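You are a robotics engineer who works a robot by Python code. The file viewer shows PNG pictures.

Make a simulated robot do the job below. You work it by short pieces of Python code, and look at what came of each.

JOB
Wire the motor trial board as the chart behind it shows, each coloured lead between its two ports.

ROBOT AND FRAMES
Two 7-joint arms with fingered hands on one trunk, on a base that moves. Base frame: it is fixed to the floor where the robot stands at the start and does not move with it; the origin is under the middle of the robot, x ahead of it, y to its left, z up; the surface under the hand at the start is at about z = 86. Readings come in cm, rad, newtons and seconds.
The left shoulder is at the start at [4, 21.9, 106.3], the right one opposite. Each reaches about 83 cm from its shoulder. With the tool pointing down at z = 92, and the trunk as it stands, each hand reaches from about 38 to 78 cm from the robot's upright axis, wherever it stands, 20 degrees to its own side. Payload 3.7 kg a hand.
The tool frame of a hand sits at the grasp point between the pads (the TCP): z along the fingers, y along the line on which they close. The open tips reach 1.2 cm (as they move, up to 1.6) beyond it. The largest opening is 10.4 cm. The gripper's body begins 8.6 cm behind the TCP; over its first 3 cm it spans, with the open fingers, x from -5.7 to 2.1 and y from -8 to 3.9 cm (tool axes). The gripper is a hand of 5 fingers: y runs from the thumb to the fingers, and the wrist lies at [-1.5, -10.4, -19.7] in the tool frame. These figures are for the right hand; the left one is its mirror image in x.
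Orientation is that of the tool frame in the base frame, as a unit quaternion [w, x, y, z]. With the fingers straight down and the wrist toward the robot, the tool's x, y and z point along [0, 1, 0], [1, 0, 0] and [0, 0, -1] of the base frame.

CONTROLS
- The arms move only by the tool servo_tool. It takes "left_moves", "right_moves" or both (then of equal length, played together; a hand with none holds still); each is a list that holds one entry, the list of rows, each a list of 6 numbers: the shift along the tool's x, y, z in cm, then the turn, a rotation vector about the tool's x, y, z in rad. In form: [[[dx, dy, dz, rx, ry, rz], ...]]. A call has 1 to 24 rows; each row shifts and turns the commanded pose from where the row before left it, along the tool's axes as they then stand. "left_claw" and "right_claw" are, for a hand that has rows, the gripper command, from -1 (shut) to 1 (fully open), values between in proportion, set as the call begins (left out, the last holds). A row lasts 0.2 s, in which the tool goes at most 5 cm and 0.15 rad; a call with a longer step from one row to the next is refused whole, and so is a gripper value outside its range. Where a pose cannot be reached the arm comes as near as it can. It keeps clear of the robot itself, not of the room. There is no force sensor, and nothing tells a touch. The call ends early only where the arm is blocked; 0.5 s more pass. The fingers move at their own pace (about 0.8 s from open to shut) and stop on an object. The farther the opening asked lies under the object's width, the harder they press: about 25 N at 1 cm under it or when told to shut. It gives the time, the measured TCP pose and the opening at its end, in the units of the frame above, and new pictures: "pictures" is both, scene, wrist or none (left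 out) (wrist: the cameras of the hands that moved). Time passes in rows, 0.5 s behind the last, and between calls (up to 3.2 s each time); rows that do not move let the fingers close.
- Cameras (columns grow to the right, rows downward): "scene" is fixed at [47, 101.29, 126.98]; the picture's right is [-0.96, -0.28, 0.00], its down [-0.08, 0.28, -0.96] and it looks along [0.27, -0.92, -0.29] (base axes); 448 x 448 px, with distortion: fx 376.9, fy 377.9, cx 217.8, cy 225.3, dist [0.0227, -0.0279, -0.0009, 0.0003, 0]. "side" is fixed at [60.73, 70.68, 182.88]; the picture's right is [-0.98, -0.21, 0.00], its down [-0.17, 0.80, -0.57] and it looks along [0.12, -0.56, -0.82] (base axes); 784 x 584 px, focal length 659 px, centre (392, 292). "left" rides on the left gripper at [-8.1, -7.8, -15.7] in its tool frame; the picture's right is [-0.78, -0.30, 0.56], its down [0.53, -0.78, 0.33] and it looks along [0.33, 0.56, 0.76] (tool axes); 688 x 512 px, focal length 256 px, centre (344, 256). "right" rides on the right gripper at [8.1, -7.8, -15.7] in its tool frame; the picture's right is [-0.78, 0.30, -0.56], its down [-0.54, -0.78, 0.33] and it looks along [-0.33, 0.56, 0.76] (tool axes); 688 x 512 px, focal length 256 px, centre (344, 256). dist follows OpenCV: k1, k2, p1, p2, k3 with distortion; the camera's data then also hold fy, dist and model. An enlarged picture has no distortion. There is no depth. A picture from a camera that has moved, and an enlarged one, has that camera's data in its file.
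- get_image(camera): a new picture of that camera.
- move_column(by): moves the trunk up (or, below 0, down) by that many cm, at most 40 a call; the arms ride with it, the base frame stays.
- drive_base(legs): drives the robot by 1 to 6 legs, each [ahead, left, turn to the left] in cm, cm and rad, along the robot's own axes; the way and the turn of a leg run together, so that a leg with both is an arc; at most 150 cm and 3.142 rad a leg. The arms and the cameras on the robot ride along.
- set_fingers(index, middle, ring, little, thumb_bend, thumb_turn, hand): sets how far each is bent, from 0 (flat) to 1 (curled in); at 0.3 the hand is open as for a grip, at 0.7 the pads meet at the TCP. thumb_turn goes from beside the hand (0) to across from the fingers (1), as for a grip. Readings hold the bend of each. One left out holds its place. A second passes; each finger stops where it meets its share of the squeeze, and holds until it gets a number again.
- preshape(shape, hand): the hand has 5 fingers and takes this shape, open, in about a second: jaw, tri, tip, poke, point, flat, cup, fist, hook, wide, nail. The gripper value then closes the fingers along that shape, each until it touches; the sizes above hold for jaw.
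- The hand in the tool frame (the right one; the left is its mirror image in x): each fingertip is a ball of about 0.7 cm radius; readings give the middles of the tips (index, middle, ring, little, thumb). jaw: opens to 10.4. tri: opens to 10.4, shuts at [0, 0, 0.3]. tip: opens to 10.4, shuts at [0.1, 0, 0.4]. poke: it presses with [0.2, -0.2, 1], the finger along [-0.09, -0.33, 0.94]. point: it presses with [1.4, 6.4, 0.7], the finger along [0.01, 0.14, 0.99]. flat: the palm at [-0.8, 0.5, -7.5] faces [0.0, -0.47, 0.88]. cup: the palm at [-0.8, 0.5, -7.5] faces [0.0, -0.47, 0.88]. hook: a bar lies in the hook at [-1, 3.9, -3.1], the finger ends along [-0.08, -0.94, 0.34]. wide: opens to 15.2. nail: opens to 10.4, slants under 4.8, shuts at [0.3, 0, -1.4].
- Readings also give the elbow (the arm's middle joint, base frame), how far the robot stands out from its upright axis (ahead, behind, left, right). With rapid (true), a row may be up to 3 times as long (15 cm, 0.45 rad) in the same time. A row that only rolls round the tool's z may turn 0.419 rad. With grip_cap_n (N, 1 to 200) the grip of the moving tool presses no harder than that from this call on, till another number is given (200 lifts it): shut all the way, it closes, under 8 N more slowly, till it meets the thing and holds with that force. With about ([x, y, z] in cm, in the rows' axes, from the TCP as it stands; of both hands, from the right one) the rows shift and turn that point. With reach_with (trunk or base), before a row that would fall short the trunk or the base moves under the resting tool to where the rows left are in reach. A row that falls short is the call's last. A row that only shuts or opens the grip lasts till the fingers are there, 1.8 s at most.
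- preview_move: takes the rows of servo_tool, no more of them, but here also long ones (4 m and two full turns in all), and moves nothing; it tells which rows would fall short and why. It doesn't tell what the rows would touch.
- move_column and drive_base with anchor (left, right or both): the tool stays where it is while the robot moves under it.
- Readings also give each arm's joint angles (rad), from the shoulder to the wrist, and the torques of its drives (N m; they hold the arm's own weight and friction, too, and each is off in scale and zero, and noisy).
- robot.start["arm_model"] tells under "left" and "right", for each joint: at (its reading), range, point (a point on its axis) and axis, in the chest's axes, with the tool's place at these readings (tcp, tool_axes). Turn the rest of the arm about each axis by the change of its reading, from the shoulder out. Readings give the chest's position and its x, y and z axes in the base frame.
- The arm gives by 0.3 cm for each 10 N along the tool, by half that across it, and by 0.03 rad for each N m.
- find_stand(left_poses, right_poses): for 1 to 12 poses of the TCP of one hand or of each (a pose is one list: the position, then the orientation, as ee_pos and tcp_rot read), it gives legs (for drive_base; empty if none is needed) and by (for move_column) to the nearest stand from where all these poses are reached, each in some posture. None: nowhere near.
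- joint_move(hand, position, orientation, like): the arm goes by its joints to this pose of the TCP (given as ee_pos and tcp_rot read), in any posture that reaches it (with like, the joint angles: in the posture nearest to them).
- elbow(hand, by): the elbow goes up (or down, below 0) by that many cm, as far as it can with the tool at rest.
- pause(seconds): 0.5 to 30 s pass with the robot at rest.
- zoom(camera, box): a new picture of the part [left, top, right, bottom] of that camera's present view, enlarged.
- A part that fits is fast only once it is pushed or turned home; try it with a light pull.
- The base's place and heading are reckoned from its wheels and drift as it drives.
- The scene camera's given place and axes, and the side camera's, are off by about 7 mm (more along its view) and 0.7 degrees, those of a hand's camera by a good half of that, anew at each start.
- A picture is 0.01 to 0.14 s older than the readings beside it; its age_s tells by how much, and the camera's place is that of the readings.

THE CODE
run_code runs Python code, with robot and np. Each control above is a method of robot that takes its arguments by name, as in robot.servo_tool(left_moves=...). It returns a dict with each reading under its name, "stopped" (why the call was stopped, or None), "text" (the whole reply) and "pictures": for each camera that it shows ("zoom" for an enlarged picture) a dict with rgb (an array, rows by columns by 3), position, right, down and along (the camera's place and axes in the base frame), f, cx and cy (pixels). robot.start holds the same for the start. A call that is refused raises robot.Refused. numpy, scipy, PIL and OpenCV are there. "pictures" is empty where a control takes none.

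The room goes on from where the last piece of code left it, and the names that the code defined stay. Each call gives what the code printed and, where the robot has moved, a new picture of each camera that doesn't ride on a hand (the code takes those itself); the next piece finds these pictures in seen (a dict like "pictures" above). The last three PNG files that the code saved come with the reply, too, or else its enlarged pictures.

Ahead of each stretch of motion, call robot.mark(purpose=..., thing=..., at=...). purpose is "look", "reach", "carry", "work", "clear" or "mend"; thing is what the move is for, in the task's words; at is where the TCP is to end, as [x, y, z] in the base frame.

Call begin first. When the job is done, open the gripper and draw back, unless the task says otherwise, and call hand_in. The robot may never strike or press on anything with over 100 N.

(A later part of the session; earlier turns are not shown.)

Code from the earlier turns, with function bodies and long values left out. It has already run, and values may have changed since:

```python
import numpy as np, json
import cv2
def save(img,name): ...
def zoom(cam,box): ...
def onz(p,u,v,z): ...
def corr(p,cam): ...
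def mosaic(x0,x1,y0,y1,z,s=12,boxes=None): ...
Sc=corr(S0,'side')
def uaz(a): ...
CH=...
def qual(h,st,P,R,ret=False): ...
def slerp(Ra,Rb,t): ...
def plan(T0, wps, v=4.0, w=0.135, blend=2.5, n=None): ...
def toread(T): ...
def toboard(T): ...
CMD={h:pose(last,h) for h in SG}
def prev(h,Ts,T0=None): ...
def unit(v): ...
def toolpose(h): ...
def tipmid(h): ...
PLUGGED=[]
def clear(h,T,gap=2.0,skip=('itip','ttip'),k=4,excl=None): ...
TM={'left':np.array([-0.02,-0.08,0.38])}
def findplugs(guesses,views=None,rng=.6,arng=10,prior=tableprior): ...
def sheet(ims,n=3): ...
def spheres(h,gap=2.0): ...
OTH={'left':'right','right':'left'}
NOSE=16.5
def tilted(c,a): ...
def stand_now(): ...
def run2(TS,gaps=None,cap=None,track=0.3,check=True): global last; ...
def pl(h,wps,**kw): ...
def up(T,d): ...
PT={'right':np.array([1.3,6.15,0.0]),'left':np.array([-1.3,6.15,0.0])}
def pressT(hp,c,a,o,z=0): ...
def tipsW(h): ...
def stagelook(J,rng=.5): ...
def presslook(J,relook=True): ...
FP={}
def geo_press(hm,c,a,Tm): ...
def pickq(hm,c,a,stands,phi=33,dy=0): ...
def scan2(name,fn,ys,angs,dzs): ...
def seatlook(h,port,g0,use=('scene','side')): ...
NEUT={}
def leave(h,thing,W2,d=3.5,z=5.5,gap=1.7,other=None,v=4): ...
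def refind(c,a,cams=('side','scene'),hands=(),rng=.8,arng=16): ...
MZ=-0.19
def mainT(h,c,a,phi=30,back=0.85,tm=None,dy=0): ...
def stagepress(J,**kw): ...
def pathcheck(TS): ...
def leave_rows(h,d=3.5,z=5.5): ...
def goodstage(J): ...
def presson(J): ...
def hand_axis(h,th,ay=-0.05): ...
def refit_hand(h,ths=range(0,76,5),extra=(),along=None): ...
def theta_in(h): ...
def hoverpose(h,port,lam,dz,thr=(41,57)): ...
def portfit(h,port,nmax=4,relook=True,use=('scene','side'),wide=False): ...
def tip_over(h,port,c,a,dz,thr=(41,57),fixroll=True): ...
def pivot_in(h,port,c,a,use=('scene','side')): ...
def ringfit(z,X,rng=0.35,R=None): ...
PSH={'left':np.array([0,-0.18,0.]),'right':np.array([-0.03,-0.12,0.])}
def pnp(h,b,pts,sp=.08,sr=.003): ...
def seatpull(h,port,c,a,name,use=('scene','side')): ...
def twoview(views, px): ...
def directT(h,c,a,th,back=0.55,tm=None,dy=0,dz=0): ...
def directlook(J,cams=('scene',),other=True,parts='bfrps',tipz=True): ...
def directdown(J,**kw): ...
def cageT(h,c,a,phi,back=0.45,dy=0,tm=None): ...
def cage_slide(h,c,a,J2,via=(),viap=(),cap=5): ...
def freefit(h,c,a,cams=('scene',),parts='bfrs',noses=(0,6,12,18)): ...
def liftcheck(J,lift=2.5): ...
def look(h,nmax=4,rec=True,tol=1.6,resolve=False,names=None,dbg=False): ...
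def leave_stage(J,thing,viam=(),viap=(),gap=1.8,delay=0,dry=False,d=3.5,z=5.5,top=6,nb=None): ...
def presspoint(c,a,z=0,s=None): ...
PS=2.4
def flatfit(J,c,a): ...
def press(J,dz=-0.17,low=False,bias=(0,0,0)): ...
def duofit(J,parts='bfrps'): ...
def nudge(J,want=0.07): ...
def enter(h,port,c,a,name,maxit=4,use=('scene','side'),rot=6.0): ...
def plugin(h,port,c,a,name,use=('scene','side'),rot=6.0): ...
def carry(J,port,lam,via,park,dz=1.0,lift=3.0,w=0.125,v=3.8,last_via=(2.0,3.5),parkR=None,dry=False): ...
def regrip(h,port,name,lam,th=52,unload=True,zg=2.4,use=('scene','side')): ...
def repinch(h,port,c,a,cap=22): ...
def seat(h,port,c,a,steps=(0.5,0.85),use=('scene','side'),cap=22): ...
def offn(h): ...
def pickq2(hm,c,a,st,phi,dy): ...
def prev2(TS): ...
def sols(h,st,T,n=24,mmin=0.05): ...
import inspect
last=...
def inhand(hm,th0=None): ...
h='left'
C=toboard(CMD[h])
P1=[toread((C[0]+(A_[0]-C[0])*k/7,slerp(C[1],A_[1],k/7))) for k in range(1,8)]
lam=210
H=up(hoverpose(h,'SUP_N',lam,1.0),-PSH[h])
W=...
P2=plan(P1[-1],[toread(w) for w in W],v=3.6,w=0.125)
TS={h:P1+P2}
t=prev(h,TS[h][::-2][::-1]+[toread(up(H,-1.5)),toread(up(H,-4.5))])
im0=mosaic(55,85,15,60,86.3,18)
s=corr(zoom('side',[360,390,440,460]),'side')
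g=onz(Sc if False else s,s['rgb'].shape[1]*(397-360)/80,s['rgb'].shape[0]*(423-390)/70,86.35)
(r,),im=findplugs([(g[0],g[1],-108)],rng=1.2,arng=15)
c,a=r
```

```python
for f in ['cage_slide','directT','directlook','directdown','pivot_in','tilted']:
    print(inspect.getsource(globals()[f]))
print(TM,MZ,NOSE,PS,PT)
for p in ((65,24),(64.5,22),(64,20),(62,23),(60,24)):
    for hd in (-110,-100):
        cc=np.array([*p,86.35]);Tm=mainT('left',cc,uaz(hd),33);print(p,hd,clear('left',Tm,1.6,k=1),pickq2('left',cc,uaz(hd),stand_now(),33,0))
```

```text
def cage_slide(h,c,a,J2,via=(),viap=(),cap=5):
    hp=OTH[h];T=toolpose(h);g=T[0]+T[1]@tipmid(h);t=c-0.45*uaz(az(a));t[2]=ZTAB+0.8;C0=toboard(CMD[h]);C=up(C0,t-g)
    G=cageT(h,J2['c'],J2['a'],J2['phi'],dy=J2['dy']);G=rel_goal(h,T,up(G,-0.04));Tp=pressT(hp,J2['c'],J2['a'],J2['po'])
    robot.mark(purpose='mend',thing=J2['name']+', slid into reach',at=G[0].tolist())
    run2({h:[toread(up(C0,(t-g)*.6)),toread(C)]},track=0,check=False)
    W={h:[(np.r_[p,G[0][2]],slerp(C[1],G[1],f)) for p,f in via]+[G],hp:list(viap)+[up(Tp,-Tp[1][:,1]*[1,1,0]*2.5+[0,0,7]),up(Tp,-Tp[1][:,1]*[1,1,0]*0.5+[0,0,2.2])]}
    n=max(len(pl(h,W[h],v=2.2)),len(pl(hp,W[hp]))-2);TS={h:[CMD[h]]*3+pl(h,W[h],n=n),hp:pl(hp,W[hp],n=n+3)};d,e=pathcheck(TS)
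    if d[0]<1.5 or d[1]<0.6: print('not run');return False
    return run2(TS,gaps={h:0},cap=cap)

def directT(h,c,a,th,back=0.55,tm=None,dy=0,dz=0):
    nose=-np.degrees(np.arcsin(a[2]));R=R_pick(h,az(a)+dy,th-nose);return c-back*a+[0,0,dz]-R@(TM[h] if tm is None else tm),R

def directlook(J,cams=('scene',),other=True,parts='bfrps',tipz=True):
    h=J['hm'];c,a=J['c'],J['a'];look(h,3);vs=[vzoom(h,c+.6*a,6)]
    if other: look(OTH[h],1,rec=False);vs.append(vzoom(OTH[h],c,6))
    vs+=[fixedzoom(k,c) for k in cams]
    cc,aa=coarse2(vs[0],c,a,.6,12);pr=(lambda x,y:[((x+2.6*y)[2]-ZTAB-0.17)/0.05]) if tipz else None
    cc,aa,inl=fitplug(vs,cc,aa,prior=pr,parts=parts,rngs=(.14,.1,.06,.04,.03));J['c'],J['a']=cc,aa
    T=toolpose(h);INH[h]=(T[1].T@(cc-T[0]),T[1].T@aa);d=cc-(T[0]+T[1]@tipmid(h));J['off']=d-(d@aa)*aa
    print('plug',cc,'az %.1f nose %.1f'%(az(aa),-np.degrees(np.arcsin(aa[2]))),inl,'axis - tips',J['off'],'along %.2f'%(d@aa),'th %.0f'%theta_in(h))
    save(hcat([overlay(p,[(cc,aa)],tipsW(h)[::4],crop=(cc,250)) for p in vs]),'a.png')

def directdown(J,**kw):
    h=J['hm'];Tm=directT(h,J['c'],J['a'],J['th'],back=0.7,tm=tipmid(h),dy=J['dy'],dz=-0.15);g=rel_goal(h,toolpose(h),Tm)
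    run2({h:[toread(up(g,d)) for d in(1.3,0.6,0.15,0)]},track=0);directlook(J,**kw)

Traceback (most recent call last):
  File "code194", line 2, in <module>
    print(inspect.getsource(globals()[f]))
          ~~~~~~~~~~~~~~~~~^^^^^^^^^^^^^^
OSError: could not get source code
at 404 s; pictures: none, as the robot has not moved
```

```python
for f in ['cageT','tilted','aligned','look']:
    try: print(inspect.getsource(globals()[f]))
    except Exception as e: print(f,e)
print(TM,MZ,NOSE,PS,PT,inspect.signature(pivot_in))
for p in ((65,24),(64.5,22),(64,20),(62,23),(60,24)):
    for hd in (-110,-100):
        cc=np.array([*p,86.35]);Tm=mainT('left',cc,uaz(hd),33);print(p,hd,clear('left',Tm,1.6,k=1),pickq2('left',cc,uaz(hd),stand_now(),33,0))
for phi in (0,10,20,30):
    for dy in (0,10,20):
        print(phi,dy,clear('left',cageT('left',c,a,phi,dy=dy),1.6,k=2))
```

```text
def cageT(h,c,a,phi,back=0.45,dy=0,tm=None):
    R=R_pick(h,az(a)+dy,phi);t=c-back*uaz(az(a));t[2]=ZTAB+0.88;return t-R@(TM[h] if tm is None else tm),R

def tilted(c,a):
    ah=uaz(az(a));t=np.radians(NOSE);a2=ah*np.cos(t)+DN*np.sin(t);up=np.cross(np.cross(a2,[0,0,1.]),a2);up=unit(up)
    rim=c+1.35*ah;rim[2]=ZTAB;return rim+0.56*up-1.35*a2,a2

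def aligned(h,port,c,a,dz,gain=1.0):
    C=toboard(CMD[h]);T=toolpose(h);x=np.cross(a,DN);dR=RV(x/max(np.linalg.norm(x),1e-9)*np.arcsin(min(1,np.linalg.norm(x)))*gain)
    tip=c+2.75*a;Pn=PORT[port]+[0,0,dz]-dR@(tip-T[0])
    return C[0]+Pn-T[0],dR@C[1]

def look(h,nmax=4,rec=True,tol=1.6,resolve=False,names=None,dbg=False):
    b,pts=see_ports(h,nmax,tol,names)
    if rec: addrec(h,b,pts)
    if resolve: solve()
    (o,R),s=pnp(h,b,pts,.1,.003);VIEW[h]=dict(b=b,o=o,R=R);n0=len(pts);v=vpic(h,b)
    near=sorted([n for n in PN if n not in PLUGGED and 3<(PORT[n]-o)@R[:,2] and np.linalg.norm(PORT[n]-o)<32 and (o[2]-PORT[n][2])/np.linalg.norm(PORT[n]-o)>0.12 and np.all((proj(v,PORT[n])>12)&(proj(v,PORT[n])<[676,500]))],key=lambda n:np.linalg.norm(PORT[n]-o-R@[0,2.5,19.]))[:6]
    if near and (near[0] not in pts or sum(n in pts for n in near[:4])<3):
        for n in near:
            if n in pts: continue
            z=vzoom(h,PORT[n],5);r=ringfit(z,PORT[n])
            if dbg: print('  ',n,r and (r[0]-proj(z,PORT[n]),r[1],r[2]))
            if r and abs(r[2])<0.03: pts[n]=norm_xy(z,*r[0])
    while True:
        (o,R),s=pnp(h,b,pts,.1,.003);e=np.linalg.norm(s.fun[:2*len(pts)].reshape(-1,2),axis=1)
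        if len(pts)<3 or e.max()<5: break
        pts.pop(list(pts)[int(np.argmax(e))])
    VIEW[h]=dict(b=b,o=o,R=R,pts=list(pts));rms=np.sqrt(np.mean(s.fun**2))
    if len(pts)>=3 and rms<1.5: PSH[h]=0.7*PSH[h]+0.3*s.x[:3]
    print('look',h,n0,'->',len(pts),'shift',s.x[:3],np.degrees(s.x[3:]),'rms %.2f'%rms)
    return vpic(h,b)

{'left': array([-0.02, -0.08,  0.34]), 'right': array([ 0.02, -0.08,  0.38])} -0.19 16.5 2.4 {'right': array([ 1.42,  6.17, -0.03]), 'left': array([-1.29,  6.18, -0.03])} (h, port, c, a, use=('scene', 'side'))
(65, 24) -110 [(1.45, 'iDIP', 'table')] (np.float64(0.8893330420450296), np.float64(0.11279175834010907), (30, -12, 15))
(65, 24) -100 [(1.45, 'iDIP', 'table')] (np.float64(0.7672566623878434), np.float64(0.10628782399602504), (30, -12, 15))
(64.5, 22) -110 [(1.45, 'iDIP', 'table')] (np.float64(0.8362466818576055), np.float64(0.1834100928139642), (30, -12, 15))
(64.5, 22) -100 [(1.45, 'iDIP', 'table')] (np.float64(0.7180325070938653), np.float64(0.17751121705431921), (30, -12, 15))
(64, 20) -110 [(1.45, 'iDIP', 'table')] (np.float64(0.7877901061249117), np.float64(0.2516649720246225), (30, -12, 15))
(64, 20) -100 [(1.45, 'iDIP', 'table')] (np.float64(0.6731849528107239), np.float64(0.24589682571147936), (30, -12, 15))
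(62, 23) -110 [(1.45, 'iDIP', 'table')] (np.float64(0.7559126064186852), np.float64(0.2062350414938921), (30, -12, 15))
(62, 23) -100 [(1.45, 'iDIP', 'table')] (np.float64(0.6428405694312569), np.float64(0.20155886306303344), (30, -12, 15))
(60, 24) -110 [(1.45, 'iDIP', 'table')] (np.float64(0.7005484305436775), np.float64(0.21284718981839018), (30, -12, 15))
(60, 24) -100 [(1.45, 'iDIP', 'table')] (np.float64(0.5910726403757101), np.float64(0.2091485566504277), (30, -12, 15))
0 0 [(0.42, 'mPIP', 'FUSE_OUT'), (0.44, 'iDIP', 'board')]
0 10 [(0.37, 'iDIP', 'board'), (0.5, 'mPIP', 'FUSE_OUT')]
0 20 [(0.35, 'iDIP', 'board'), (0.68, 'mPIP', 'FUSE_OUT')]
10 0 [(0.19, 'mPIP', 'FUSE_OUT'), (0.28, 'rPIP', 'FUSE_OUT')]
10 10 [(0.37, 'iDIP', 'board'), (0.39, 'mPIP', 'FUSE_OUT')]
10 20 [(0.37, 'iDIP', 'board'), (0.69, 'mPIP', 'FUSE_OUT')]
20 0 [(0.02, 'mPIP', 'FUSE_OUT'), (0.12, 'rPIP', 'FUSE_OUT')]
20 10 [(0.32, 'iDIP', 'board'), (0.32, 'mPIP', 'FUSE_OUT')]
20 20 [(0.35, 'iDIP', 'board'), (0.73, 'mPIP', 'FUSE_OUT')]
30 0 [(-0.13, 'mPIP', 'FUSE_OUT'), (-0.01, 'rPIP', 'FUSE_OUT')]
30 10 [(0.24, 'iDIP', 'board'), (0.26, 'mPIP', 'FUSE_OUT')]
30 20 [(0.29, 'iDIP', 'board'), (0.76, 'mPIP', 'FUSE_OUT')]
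at 404 s; pictures: none, as the robot has not moved
```

```python
cb2,ab2=c.copy(),a.copy()
im0=mosaic(38,75,-48,25,86.3,14)
ims=[]
for nm,gs in (('black',[(59.1,14.2,72),(57.4,14.3,60)]),('brown',[(62.5,-17.8,-95),(56.8,-15,-122)]),('red',[(47.3,-27.5,-95),(44,-28,-97)])):
    try:
        FP[nm],im=findplugs(gs,rng=1.2,arng=15);ims.append(im)
    except Exception as e: print(nm,e)
save(im0,'a.png');save(sheet(ims,2),'b.png')
def loose(h,T,gap=1.6,skip=()):
    N,X,r=spheres(h,gap);W=T[0]+X@T[1].T;out=[]
    for nm,ps in FP.items():
        if nm in skip or all(p in PLUGGED for p in CH[nm]): continue
        for k,(c,a) in enumerate(ps):
            if (nm,k) in skip: continue
            s=np.clip((W-c)@a,-2.2,2.2);d=np.linalg.norm(W-c-s[:,None]*a,axis=1)-r-0.56;i=np.argmin(d);out.append((round(float(d[i]),2),N[i],nm,k))
    return sorted(out)[:2]
print(CH)
```

```text
plug [59.23 14.36 86.35] 70.5 [0.72 0.84]
plug [57.39 14.1  86.29] 61.8 [0.41 0.41]
plug [ 62.69 -16.11  86.33] -92.6 [0.95 0.  ]
plug [ 55.9  -13.84  86.31] -110.8 [0.84 0.85]
plug [ 47.36 -27.52  86.29] -90.4 [0.98 0.16]
plug [ 44.05 -27.62  86.28] -96.0 [0.97 0.74]
{'brown': ('SUP_L', 'FUSE_IN'), 'pink': ('FUSE_OUT', 'TIM_IN'), 'black': ('TIM_OUT', 'SW_COM'), 'white': ('M_LO', 'SW_1'), 'yellow': ('M_MED', 'SW_2'), 'red': ('M_HI', 'SW_3'), 'orange': ('M_RUN', 'CAP_A'), 'purple': ('M_AUX', 'CAP_B'), 'blue': ('M_N', 'SUP_N'), 'green': ('M_E', 'SUP_E')}
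at 404 s; pictures: a.png, b.png
```

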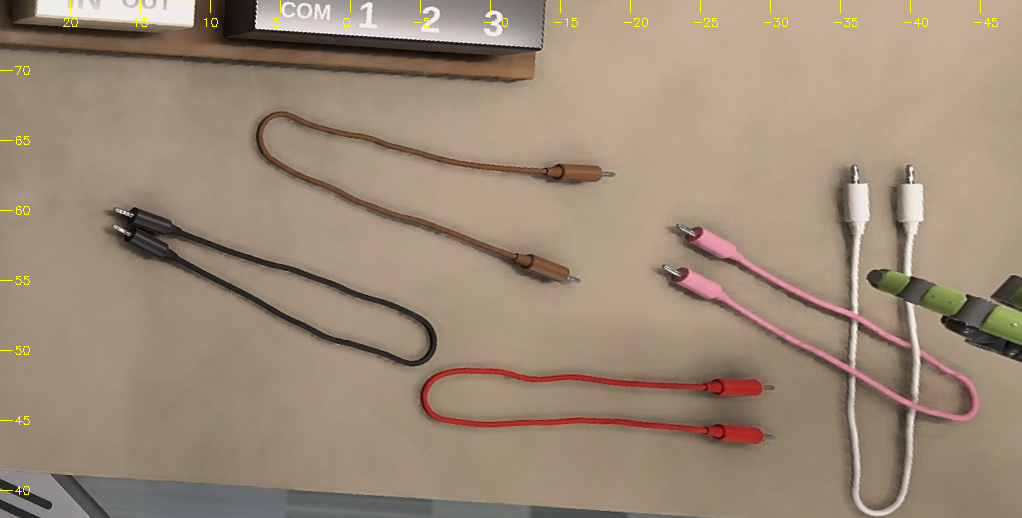

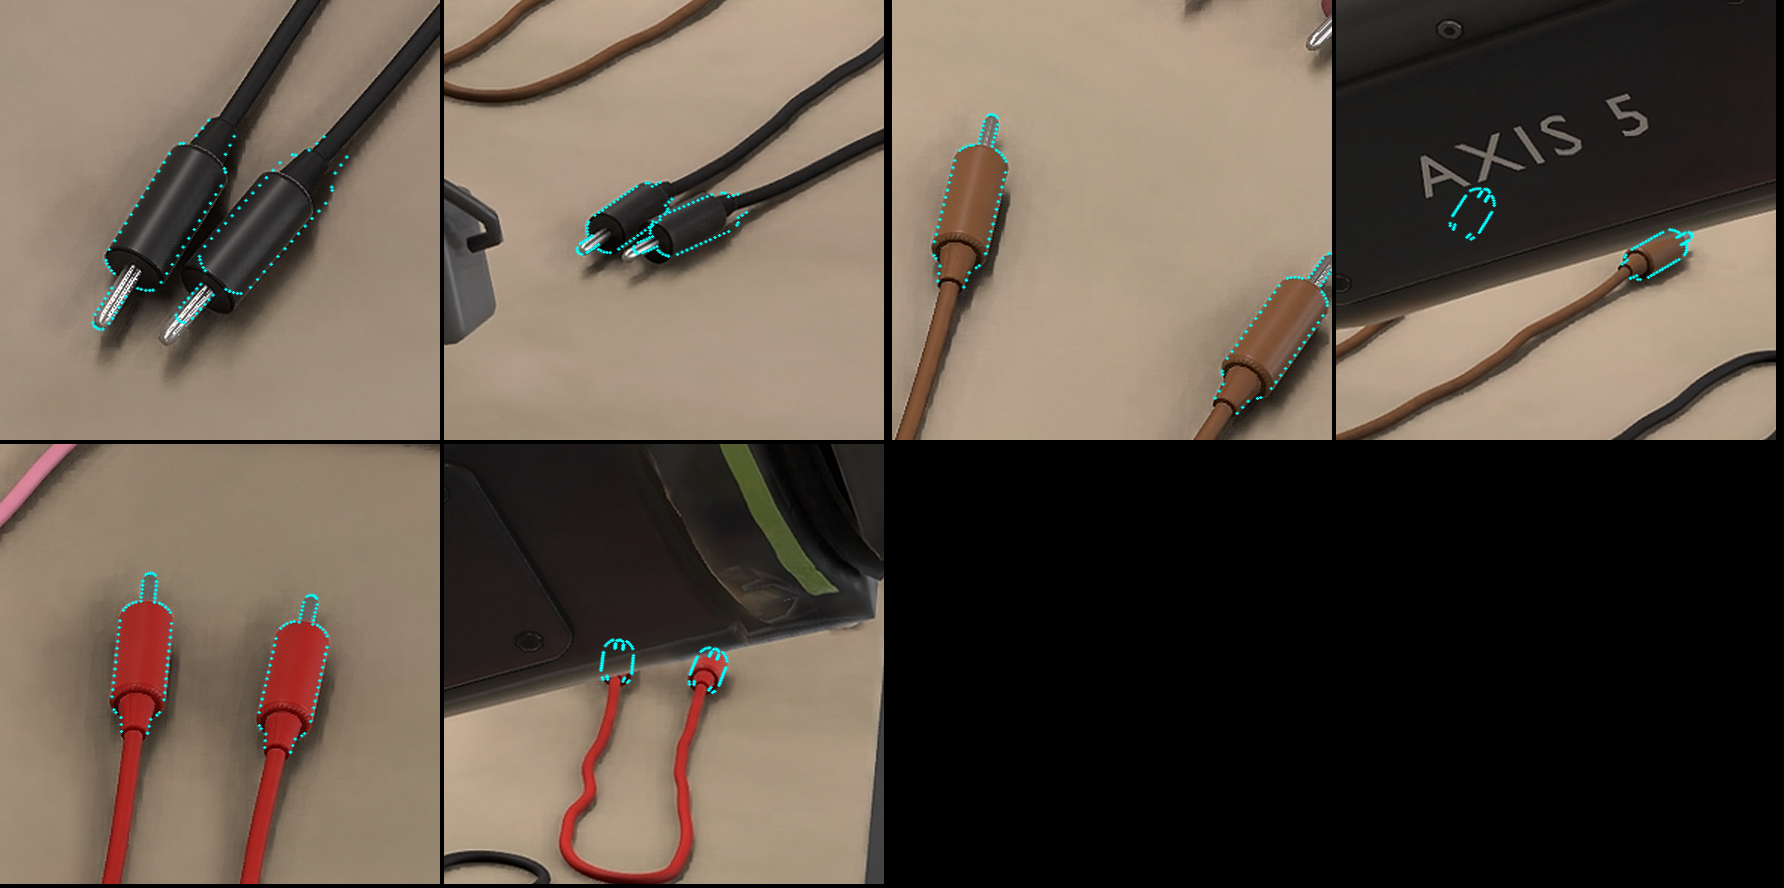

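```python
FP['black'][1]=(np.array([57.65,14.6,86.33]),uaz(62))
c2=np.array([64,20.5,86.35]);a2=uaz(-105)
Tm=mainT('left',c2,a2,33);st=stand_now()
for s,o,T in geo_press('left',c2,a2,Tm):
    m=qual('right',st,*T)
    if m>0.1: print(o,'%.2f %.2f'%(s,m),loose('right',T,skip=('blue',)))
h='left';Tc=cageT(h,cb2,ab2,22,dy=20);print(clear(h,Tc,1.5))
N=NEUT[h];W=leave_rows(h)+[(np.array([69,37,98.]),slerp(N[1],Tc[1],.6)),up(Tc,5),up(Tc,1.6)]
TS={h:[toread(N)]+plan(toread(N),[toread(w) for w in W],v=4,blend=1.3)};print(len(TS[h]));pathcheck(TS);print(prev(h,TS[h]+[toread(Tc),toread(Tm)]))
print([clear(h,toboard(t),1.6,k=1)[0] for t in TS[h]])
```

```text
(75, -12, -15) 0.73 0.11 [(1.22, 'tIP', 'black', 0), (2.4, 'tnail', 'black', 1)]
(45, -12, 0) 0.73 0.21 [(0.68, 'tIP', 'black', 0), (0.94, 'tIP', 'black', 1)]
(60, -12, 0) 0.73 0.15 [(0.86, 'tIP', 'black', 0), (1.8, 'tIP', 'black', 1)]
(60, -12, -15) 0.73 0.20 [(0.49, 'tIP', 'black', 0), (1.32, 'tIP', 'black', 1)]
(30, -12, 0) 0.72 0.18 [(0.58, 'mDIP', 'black', 0), (0.68, 'tIP', 'black', 1)]
(45, -12, -15) 0.72 0.19 [(0.54, 'tIP', 'black', 0), (0.56, 'tIP', 'black', 1)]
(15, 5, 30) 0.70 0.18 [(0.61, 'mDIP', 'black', 0), (1.39, 'mDIP', 'black', 1)]
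(30, -12, -15) 0.70 0.11 [(0.49, 'tIP', 'black', 1), (0.92, 'tnail', 'black', 0)]
(60, -12, -30) 0.70 0.22 [(0.09, 'tIP', 'black', 0), (0.82, 'tIP', 'black', 1)]
(75, -12, -30) 0.70 0.21 [(0.72, 'tIP', 'black', 0), (1.87, 'tnail', 'black', 1)]
(45, -12, -30) 0.68 0.15 [(0.14, 'tIP', 'black', 1), (0.38, 'tIP', 'black', 0)]
(15, -12, 15) 0.68 0.19 [(0.06, 'mDIP', 'black', 1), (0.09, 'mDIP', 'black', 0)]
(30, -12, 15) 0.68 0.23 [(0.04, 'mDIP', 'black', 0), (0.81, 'tIP', 'black', 1)]
(45, -12, 15) 0.67 0.20 [(0.77, 'tIP', 'black', 0), (1.28, 'tIP', 'black', 1)]
(0, 5, 30) 0.67 0.17 [(0.64, 'mDIP', 'black', 1), (0.82, 'lPIP', 'black', 0)]
[(0.37, 'iDIP', 'board'), (0.74, 'mPIP', 'FUSE_OUT'), (0.9, 'itip', 'board'), (0.98, 'iPIP', 'FUSE_OUT')]
17
  hands apart min [51.6 55.6] at [16 15] room {'left': ((-0.05, 'itip', 'plug SUP_N'), 0)}
every row is in reach
left fingertips at the last pose, as now bent (base frame): [[65.0, 21.6, 87.0], [65.0, 25.9, 91.8], [65.2, 27.7, 91.3], [65.4, 28.9, 91.1], [63.1, 22.2, 87.1]]
[(0.0, 'itip', 'plug SUP_N'), (1.22, 'itip', 'plug SUP_N'), (3.98, 'itip', 'SUP_L'), (6.43, 'itip', 'plug SUP_N'), (6.81, 'itip', 'SUP_L'), (6.9, 'itip', 'SUP_L'), (7.05, 'itip', 'SUP_L'), (7.2, 'itip', 'FUSE_OUT'), (7.3, 'itip', 'FUSE_OUT'), (7.47, 'itip', 'FUSE_OUT'), (7.34, 'itip', 'FUSE_OUT'), (6.25, 'itip', 'FUSE_OUT'), (5.06, 'itip', 'FUSE_OUT'), (3.94, 'itip', 'FUSE_OUT'), (2.97, 'itip', 'FUSE_OUT'), (1.47, 'iDIP', 'FUSE_OUT'), (1.12, 'mPIP', 'FUSE_OUT')]
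at 404 s; pictures: scene, side
```

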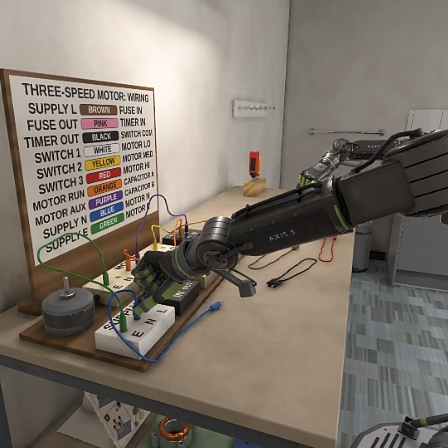

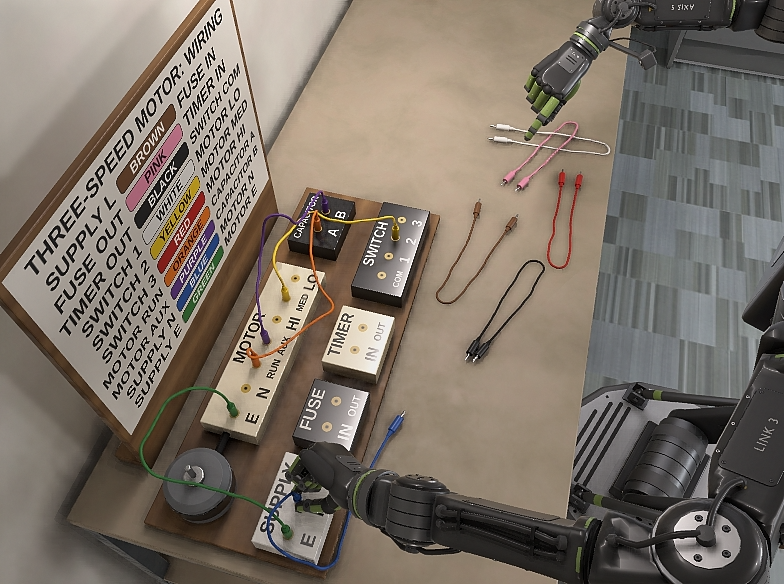

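```python
J2=dict(hm='left',c=np.array([64,20.3,86.35]),a=uaz(-105),phi=33,dy=0,name='blue lead',side=0.1,po=(35,-12,0))
Tp=pressT('right',J2['c'],J2['a'],J2['po']);print(qual('right',st,*Tp),loose('right',Tp,skip=('blue',)))
TS['right']=pl('right',[up(Tp,[-3,-5,8.5])],n=len(TS['left']));d,e=pathcheck(TS);t=prev2(TS);print(t[:80],prev('right',TS['right']+[toread(up(Tp,-0.3))])[:150])
if t.startswith('every') and d[0]>1.5:
    robot.mark(purpose='reach',thing='blue lead',at=Tc[0].tolist())
    if run2(TS,gaps={'left':1.55},cap=20,check=False):
        c,a,im=refind(cb2,ab2,cams=('scene',),hands=('left',),rng=1.2,arng=20);save(im,'a.png')
```

```text
0.2031006708237118 [(0.71, 'tIP', 'black', 1), (0.81, 'mDIP', 'black', 0)]
  hands apart min [16.1 18.3] at [16 16] room {'left': ((-0.05, 'itip', 'plug SUP_N'), 0), 'right': ((10.14, 'mDIP', 'table'), 16)}
every row is in reach
left fingertips at the last pose, as now bent (base frame) every row is in reach
right fingertips at the last pose, as now bent (base frame): [[63.5, 19.0, 86.5], [58.3, 12.5, 90.7], [58.9, 11.0, 91.2], [59.5,
left t 409.9 at [69.2  31.76 88.91] err [0.14 0.05 0.18] [0.09 0.04 0.34] gap 1.45 q [ 1.17  1.61 -1.66  1.73  1.33 -0.36  0.83] chest z 120.87
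right t 409.9 at [56.44  9.26 94.06] err [ 0.14  0.07 -0.06] [-0.06  0.07 -0.07] gap 0.0 q [ 1.82 -0.18 -2.15  1.59  0.69 -0.47  1.52] chest z 120.87
look left 6 -> 7 shift [0.12 0.03 0.02] [-0.08 -0.04 -0.05] rms 0.27
plug [69.   30.22 86.28] -109.8 -0.03 [0.59 0.8 ]
at 410 s; pictures: scene, side, a.png
```

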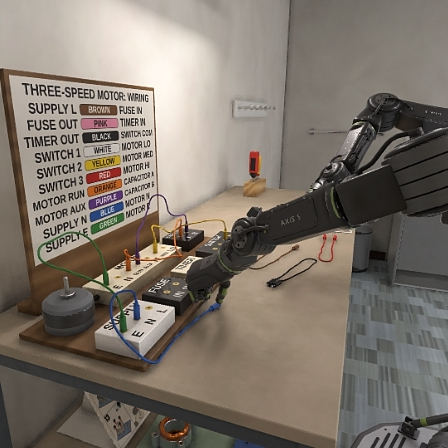

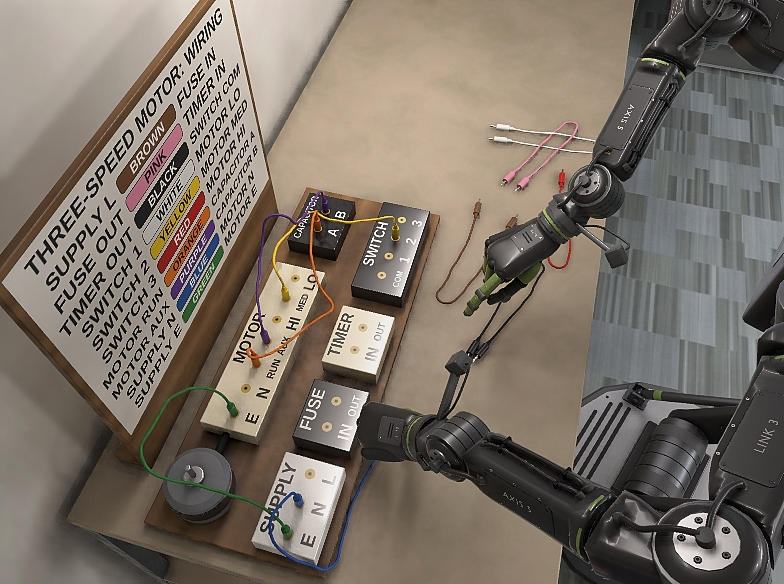

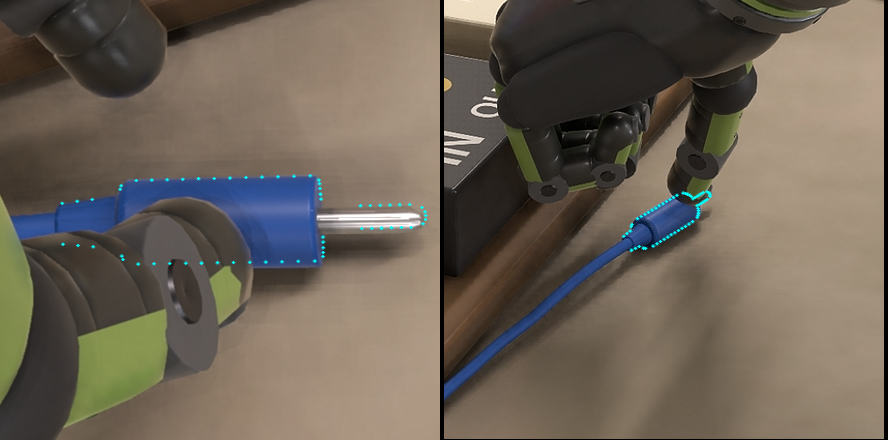

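```python
ok=cage_slide('left',c,a,J2,via=[(66.8,27.3)and((66.8,27.5),0.15)])
if ok:
    f=np.array(last['left_fingertips']);print(np.linalg.norm(f[0]-f[4]))
    c,a,im=refind(J2['c'],J2['a'],cams=('scene',),hands=('left','right'),rng=1.2,arng=20);save(im,'a.png')
```

```text
left t 410.7 at [68.94 31.73 87.33] err [0.09 0.11 0.26] [-0.09  0.03  0.24] gap 1.43 q [ 1.14  1.59 -1.68  1.71  1.26 -0.3   0.89] chest z 121.02
  hands apart min [6.8 2.8] at [9 9] room {'left': ((0.45, 'iDIP', 'board'), 0), 'right': ((3.84, 'mDIP', 'table'), 9)}
left t 413.3 at [64.2  21.88 87.17] err [0.21 0.2  0.1 ] [-0.2   0.12  0.18] gap 0.65 q [ 1.11  1.53 -1.7   1.8   1.94 -0.2   0.19] chest z 120.75
right t 413.3 at [58.94 13.98 87.82] err [ 0.07  0.06 -0.  ] [-0.06  0.07 -0.07] gap 0.0 q [ 1.45 -0.27 -1.99  1.29  0.72 -0.56  1.15] chest z 120.75
2.2282504347581757
look left 10 -> 10 shift [ 0.11  0.02 -0.04] [ 0.04  0.06 -0.07] rms 0.22
look right 1 -> 1 shift [-0.06  0.07  0.02] [-0.   -0.02  0.16] rms 0.77
plug [64.13 20.44 86.3 ] -112.4 -0.01 [0.57 0.51 0.52]
at 413 s; pictures: scene, side, a.png
```

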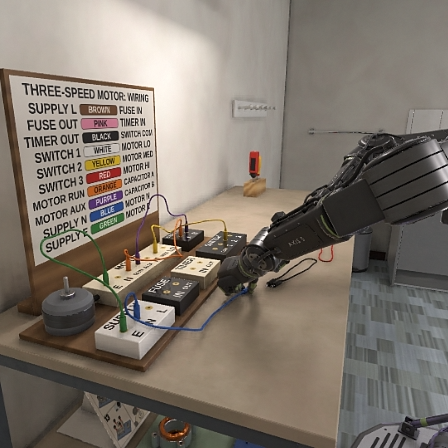

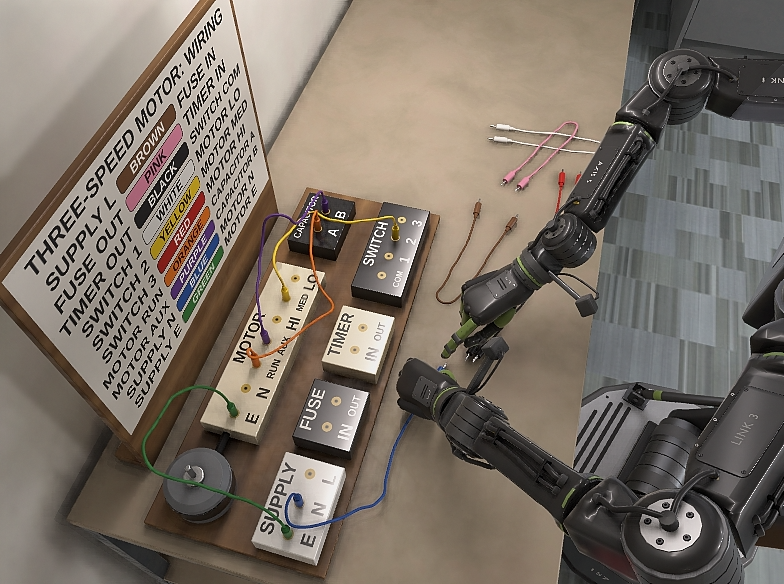

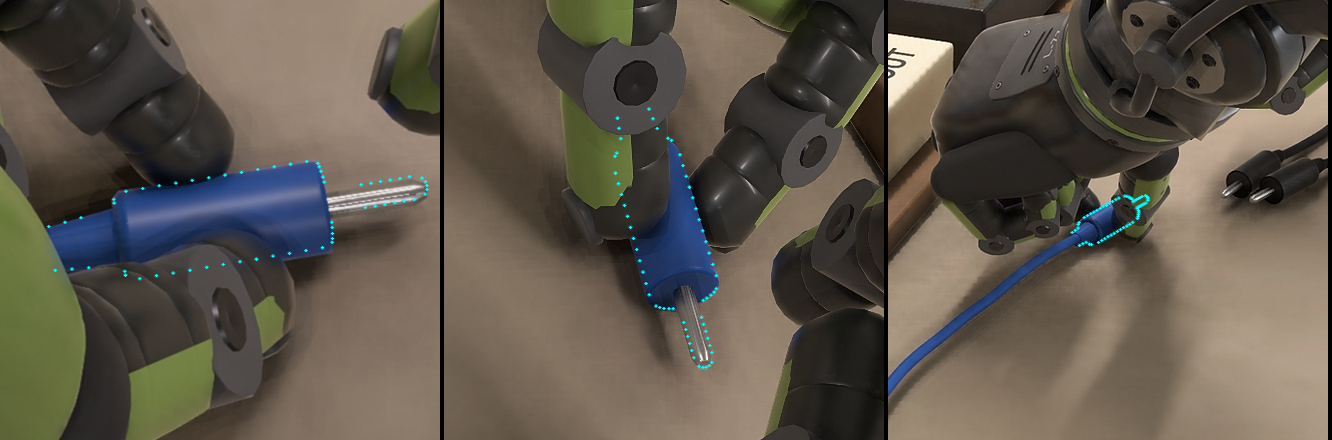

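```python
J=J2;J['c'],J['a']=c,a;J['c'][2]=86.34
robot.mark(purpose='reach',thing='blue lead',at=toboard(CMD['left'])[0].tolist())
run2({'left':[toread(up(toboard(CMD['left']),0.1))]*2},gaps={'left':1.65},cap=20,track=0,check=False)
stagelook(J)
print(np.array(last['right_fingertips'][0]),PT['right'])
```

```text
left t 414.5 at [64.16 21.88 87.18] err [ 0.11  0.14 -0.02] [-0.14  0.26  0.15] gap 1.57 q [ 1.11  1.53 -1.7   1.8   1.94 -0.2   0.2 ] chest z 120.74
look right 1 -> 1 shift [-0.06  0.06 -0.  ] [-0.01 -0.    0.16] rms 0.72
look left 10 -> 10 shift [ 0.11  0.01 -0.05] [ 0.04  0.05 -0.07] rms 0.18
left [64.4  20.71 86.34] -109.4 [0.15]
right [64.49 20.94 86.34] -108.5 [0.33]
[ 1.43  6.21 -0.01] [ 1.42  6.17 -0.03]
at 415 s; pictures: scene, side, a.png
```

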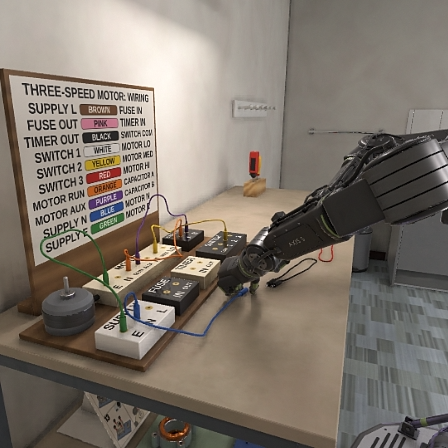

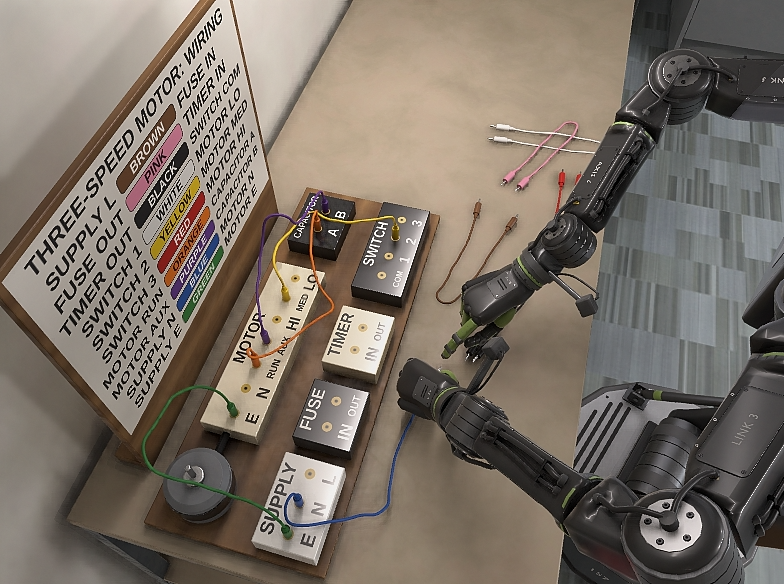

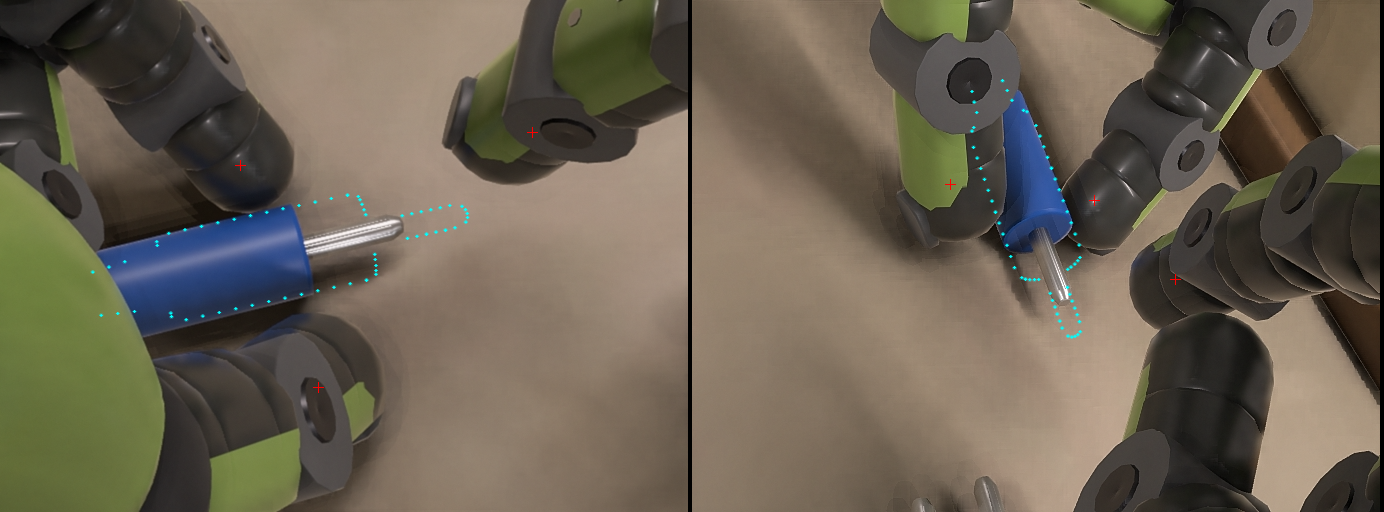

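```python
c=np.array([64.72,21.6,86.34]);a=uaz(-107)
flatfit(J,c,a);J['c'],J['a']=J['fit']['left'][:2]
flatfit(J,J['c'],J['a'])
Tp=pressT('right',J['c'],J['a'],J['po']);print(qual('right',stand_now(),*Tp),prev('right',[toread(up(Tp,1)),toread(up(Tp,-0.3))])[:150])
```

```text
left [64.65 21.5  86.34] -110.0 [0.43]
right [64.65 21.45 86.34] -108.9 [0.61]
left [64.69 21.5  86.34] -108.1 [0.52]
right [64.64 21.44 86.34] -109.6 [0.57]
0.16389676435680883 every row is in reach
right fingertips at the last pose, as now bent (base frame): [[63.8, 20.3, 86.6], [58.6, 13.7, 90.7], [59.3, 12.2, 91.2], [59.8,
at 415 s; pictures: scene, side, a.png
```

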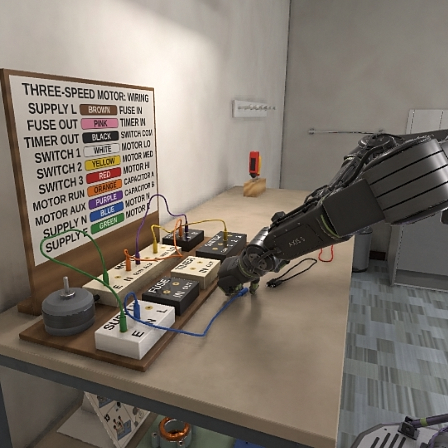

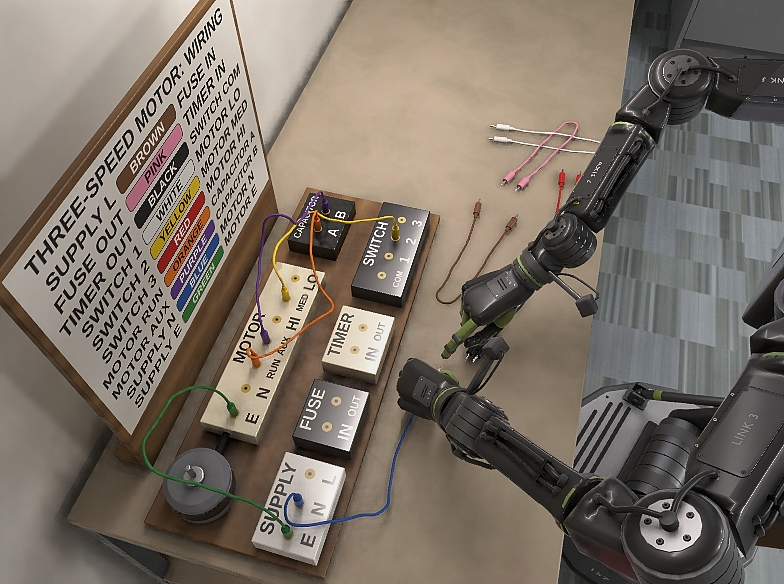

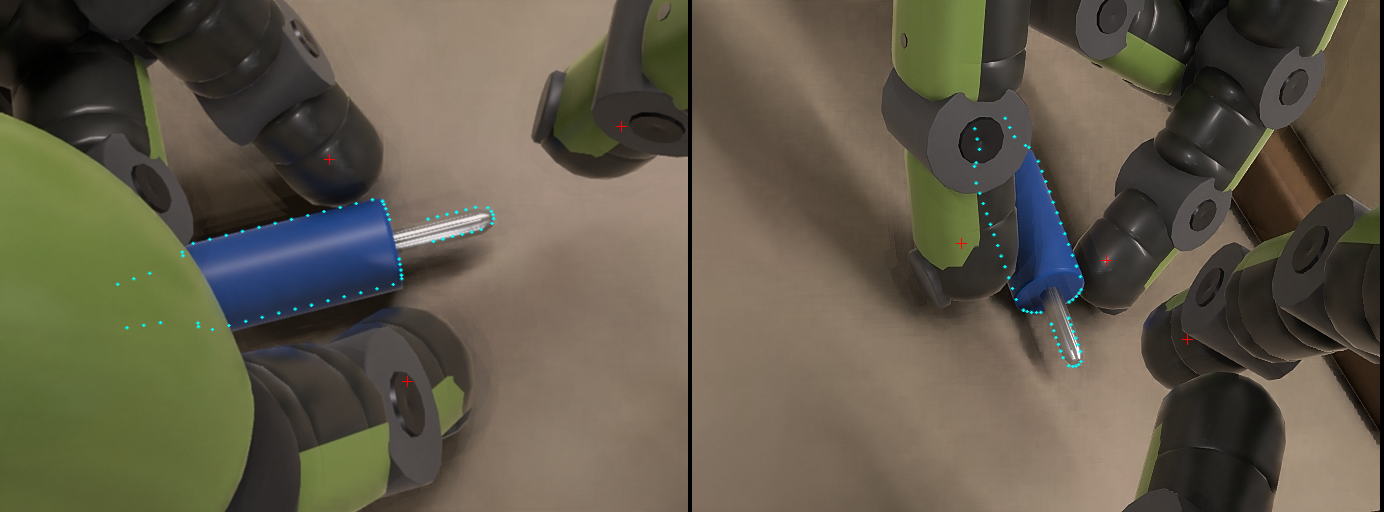

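```python
press(J,low=True)
im1=cv2.imread('a.png')[...,::-1]
cc,aa,im=freefit('left',*J['tilt'],cams=('scene',))
save(sheet([im1,im],1),'a.png')
```

```text
left t 416.4 at [64.82 22.94 87.26] err [-0.21 -0.08 -0.07] [-0.35  0.08 -0.  ] gap 1.59 q [ 1.07  1.52 -1.64  1.72  2.31 -0.28 -0.21] chest z 120.82
right t 416.4 at [59.8  15.31 85.43] err [ 0.02 -0.04 -0.02] [-0.13 -0.32 -0.19] gap 9.58 q [ 1.29 -0.29 -1.89  1.17  0.68 -0.58  0.98] chest z 120.82
look right 2 -> 2 shift [-0.02  0.05 -0.04] [-0.03  0.04  0.13] rms 0.64
look left 10 -> 10 shift [ 0.05 -0.01 -0.11] [ 0.08  0.01 -0.15] rms 0.37
plug [64.56 21.86 86.72] az -112.3 [0.59] | axis - tips [-0.37  0.15  0.02] along 0.28 yaw -3.9 presser [ 0.25 -0.65  0.61]
[64.69 21.75 86.33] az -119.5 nose -0.0 [0.77 0.66] axis-tips [-0.17  0.09 -0.45] along 0.35
at 416 s; pictures: scene, side, a.png
```

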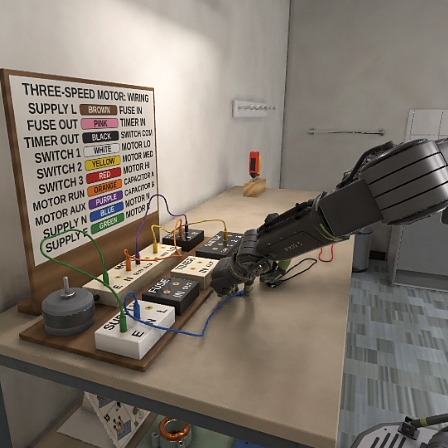

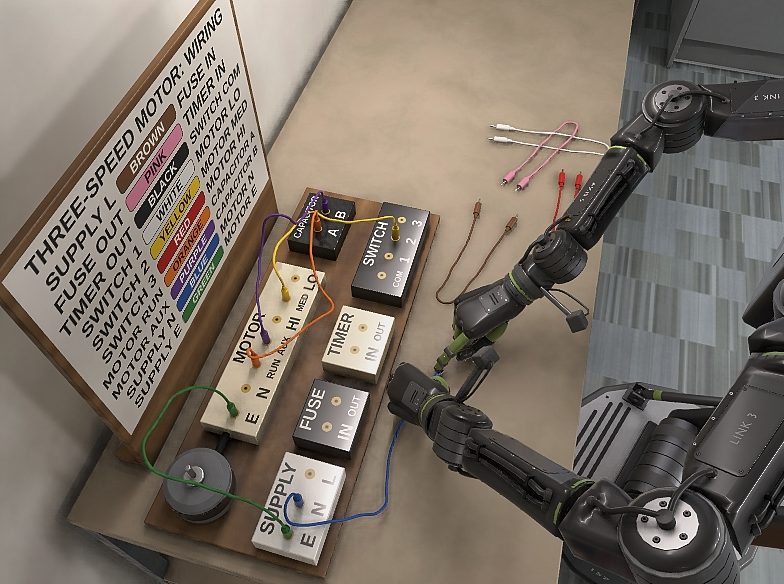

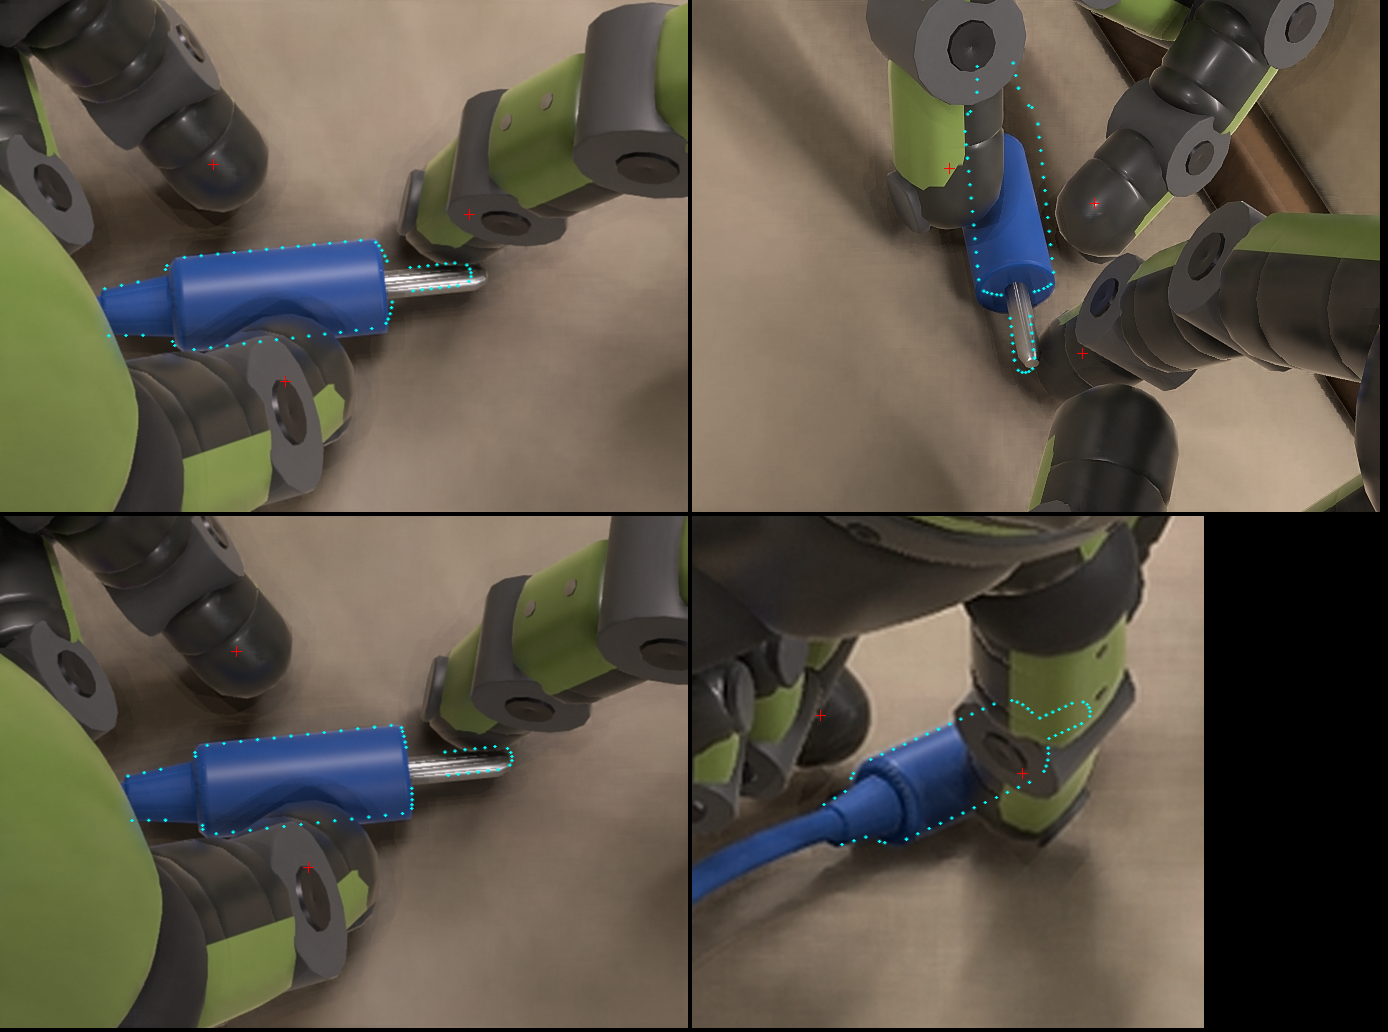

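```python
def repress(J,c,a,dz=-0.14,wp=0.7,run=True):
    hm=J['hm'];hp=OTH[hm];c=c.copy();c[2]=86.34;flatfit(J,c,unit(a*[1,1,0]));cm,am,im_=J['fit'][hm];cp,ap,ip=J['fit'][hp]
    pm=presspoint(cm,am,dz);pp=presspoint(cp,ap,dz);print('press points',pm,pp)
    if np.linalg.norm(pm-pp)>0.4 or min(im_[0],ip[0])<0.4: print('look first');return
    d=wp*pp+(1-wp)*pm-tipsW(hp)[0];Cp=toboard(CMD[hp]);T=toolpose(hm);c2,a2=tilted(cm,am)
    dm=c2-0.85*a2+[0,0,MZ]-(T[0]+T[1]@tipmid(hm));Cm=toboard(CMD[hm]);print('presser by',d,'main by',dm)
    if not run: return
    robot.mark(purpose='mend',thing=J['name'],at=(Cm[0]+dm).tolist());hh=d*[1,1,0]
    run2({hp:[toread(up(Cp,x)) for x in ([0,0,0.7],d*[.9,.9,1]+[0,0,0.9],d+[0,0,0.65],d+[0,0,0.25],d)],hm:[toread(up(Cm,dm*f)) for f in(.5,1)]},track=0,check=False)
    J['tilt']=(c2,a2);presslook(J);im1=cv2.imread('a.png')[...,::-1]
    cc,aa,im=freefit(hm,*J['tilt'],cams=('scene',));save(sheet([im1,im],1),'a.png');J['free']=(cc,aa)
repress(J,cc,aa)
```

```text
left [64.69 21.76 86.34] -119.5 [0.7]
right [64.62 21.7  86.34] -121.4 [0.67]
press points [63.5  19.67 86.65] [63.37 19.65 86.65]
presser by [-0.56  0.48 -0.02] main by [-0.05  0.32 -0.01]
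right t 417.9 at [59.12 15.92 85.29] err [-0.1   0.09 -0.13] [ 0.17 -0.23 -0.06] gap 0.0 q [ 1.17 -0.27 -1.75  1.19  0.61 -0.67  0.84] chest z 120.76
left t 417.9 at [64.82 23.24 87.3 ] err [-0.16 -0.1  -0.02] [-0.2   0.06 -0.01] gap 1.59 q [ 1.06  1.53 -1.64  1.71  2.33 -0.29 -0.24] chest z 120.76
look right 2 -> 2 shift [ 0.02 -0.02  0.01] [-0.   -0.    0.07] rms 0.45
look left 10 -> 10 shift [ 0.07  0.05 -0.02] [ 0.02  0.   -0.11] rms 0.27
plug [65.08 22.04 86.72] az -100.1 [0.66] | axis - tips [ 0.16 -0.03  0.  ] along 0.27 yaw 7.8 presser [-1.14 -0.14  0.73]
[65.22 21.96 86.36] az -107.2 nose 0.1 [0.68 0.86] axis-tips [ 0.33 -0.1  -0.43] along 0.28
at 420 s; pictures: scene, side, a.png
```

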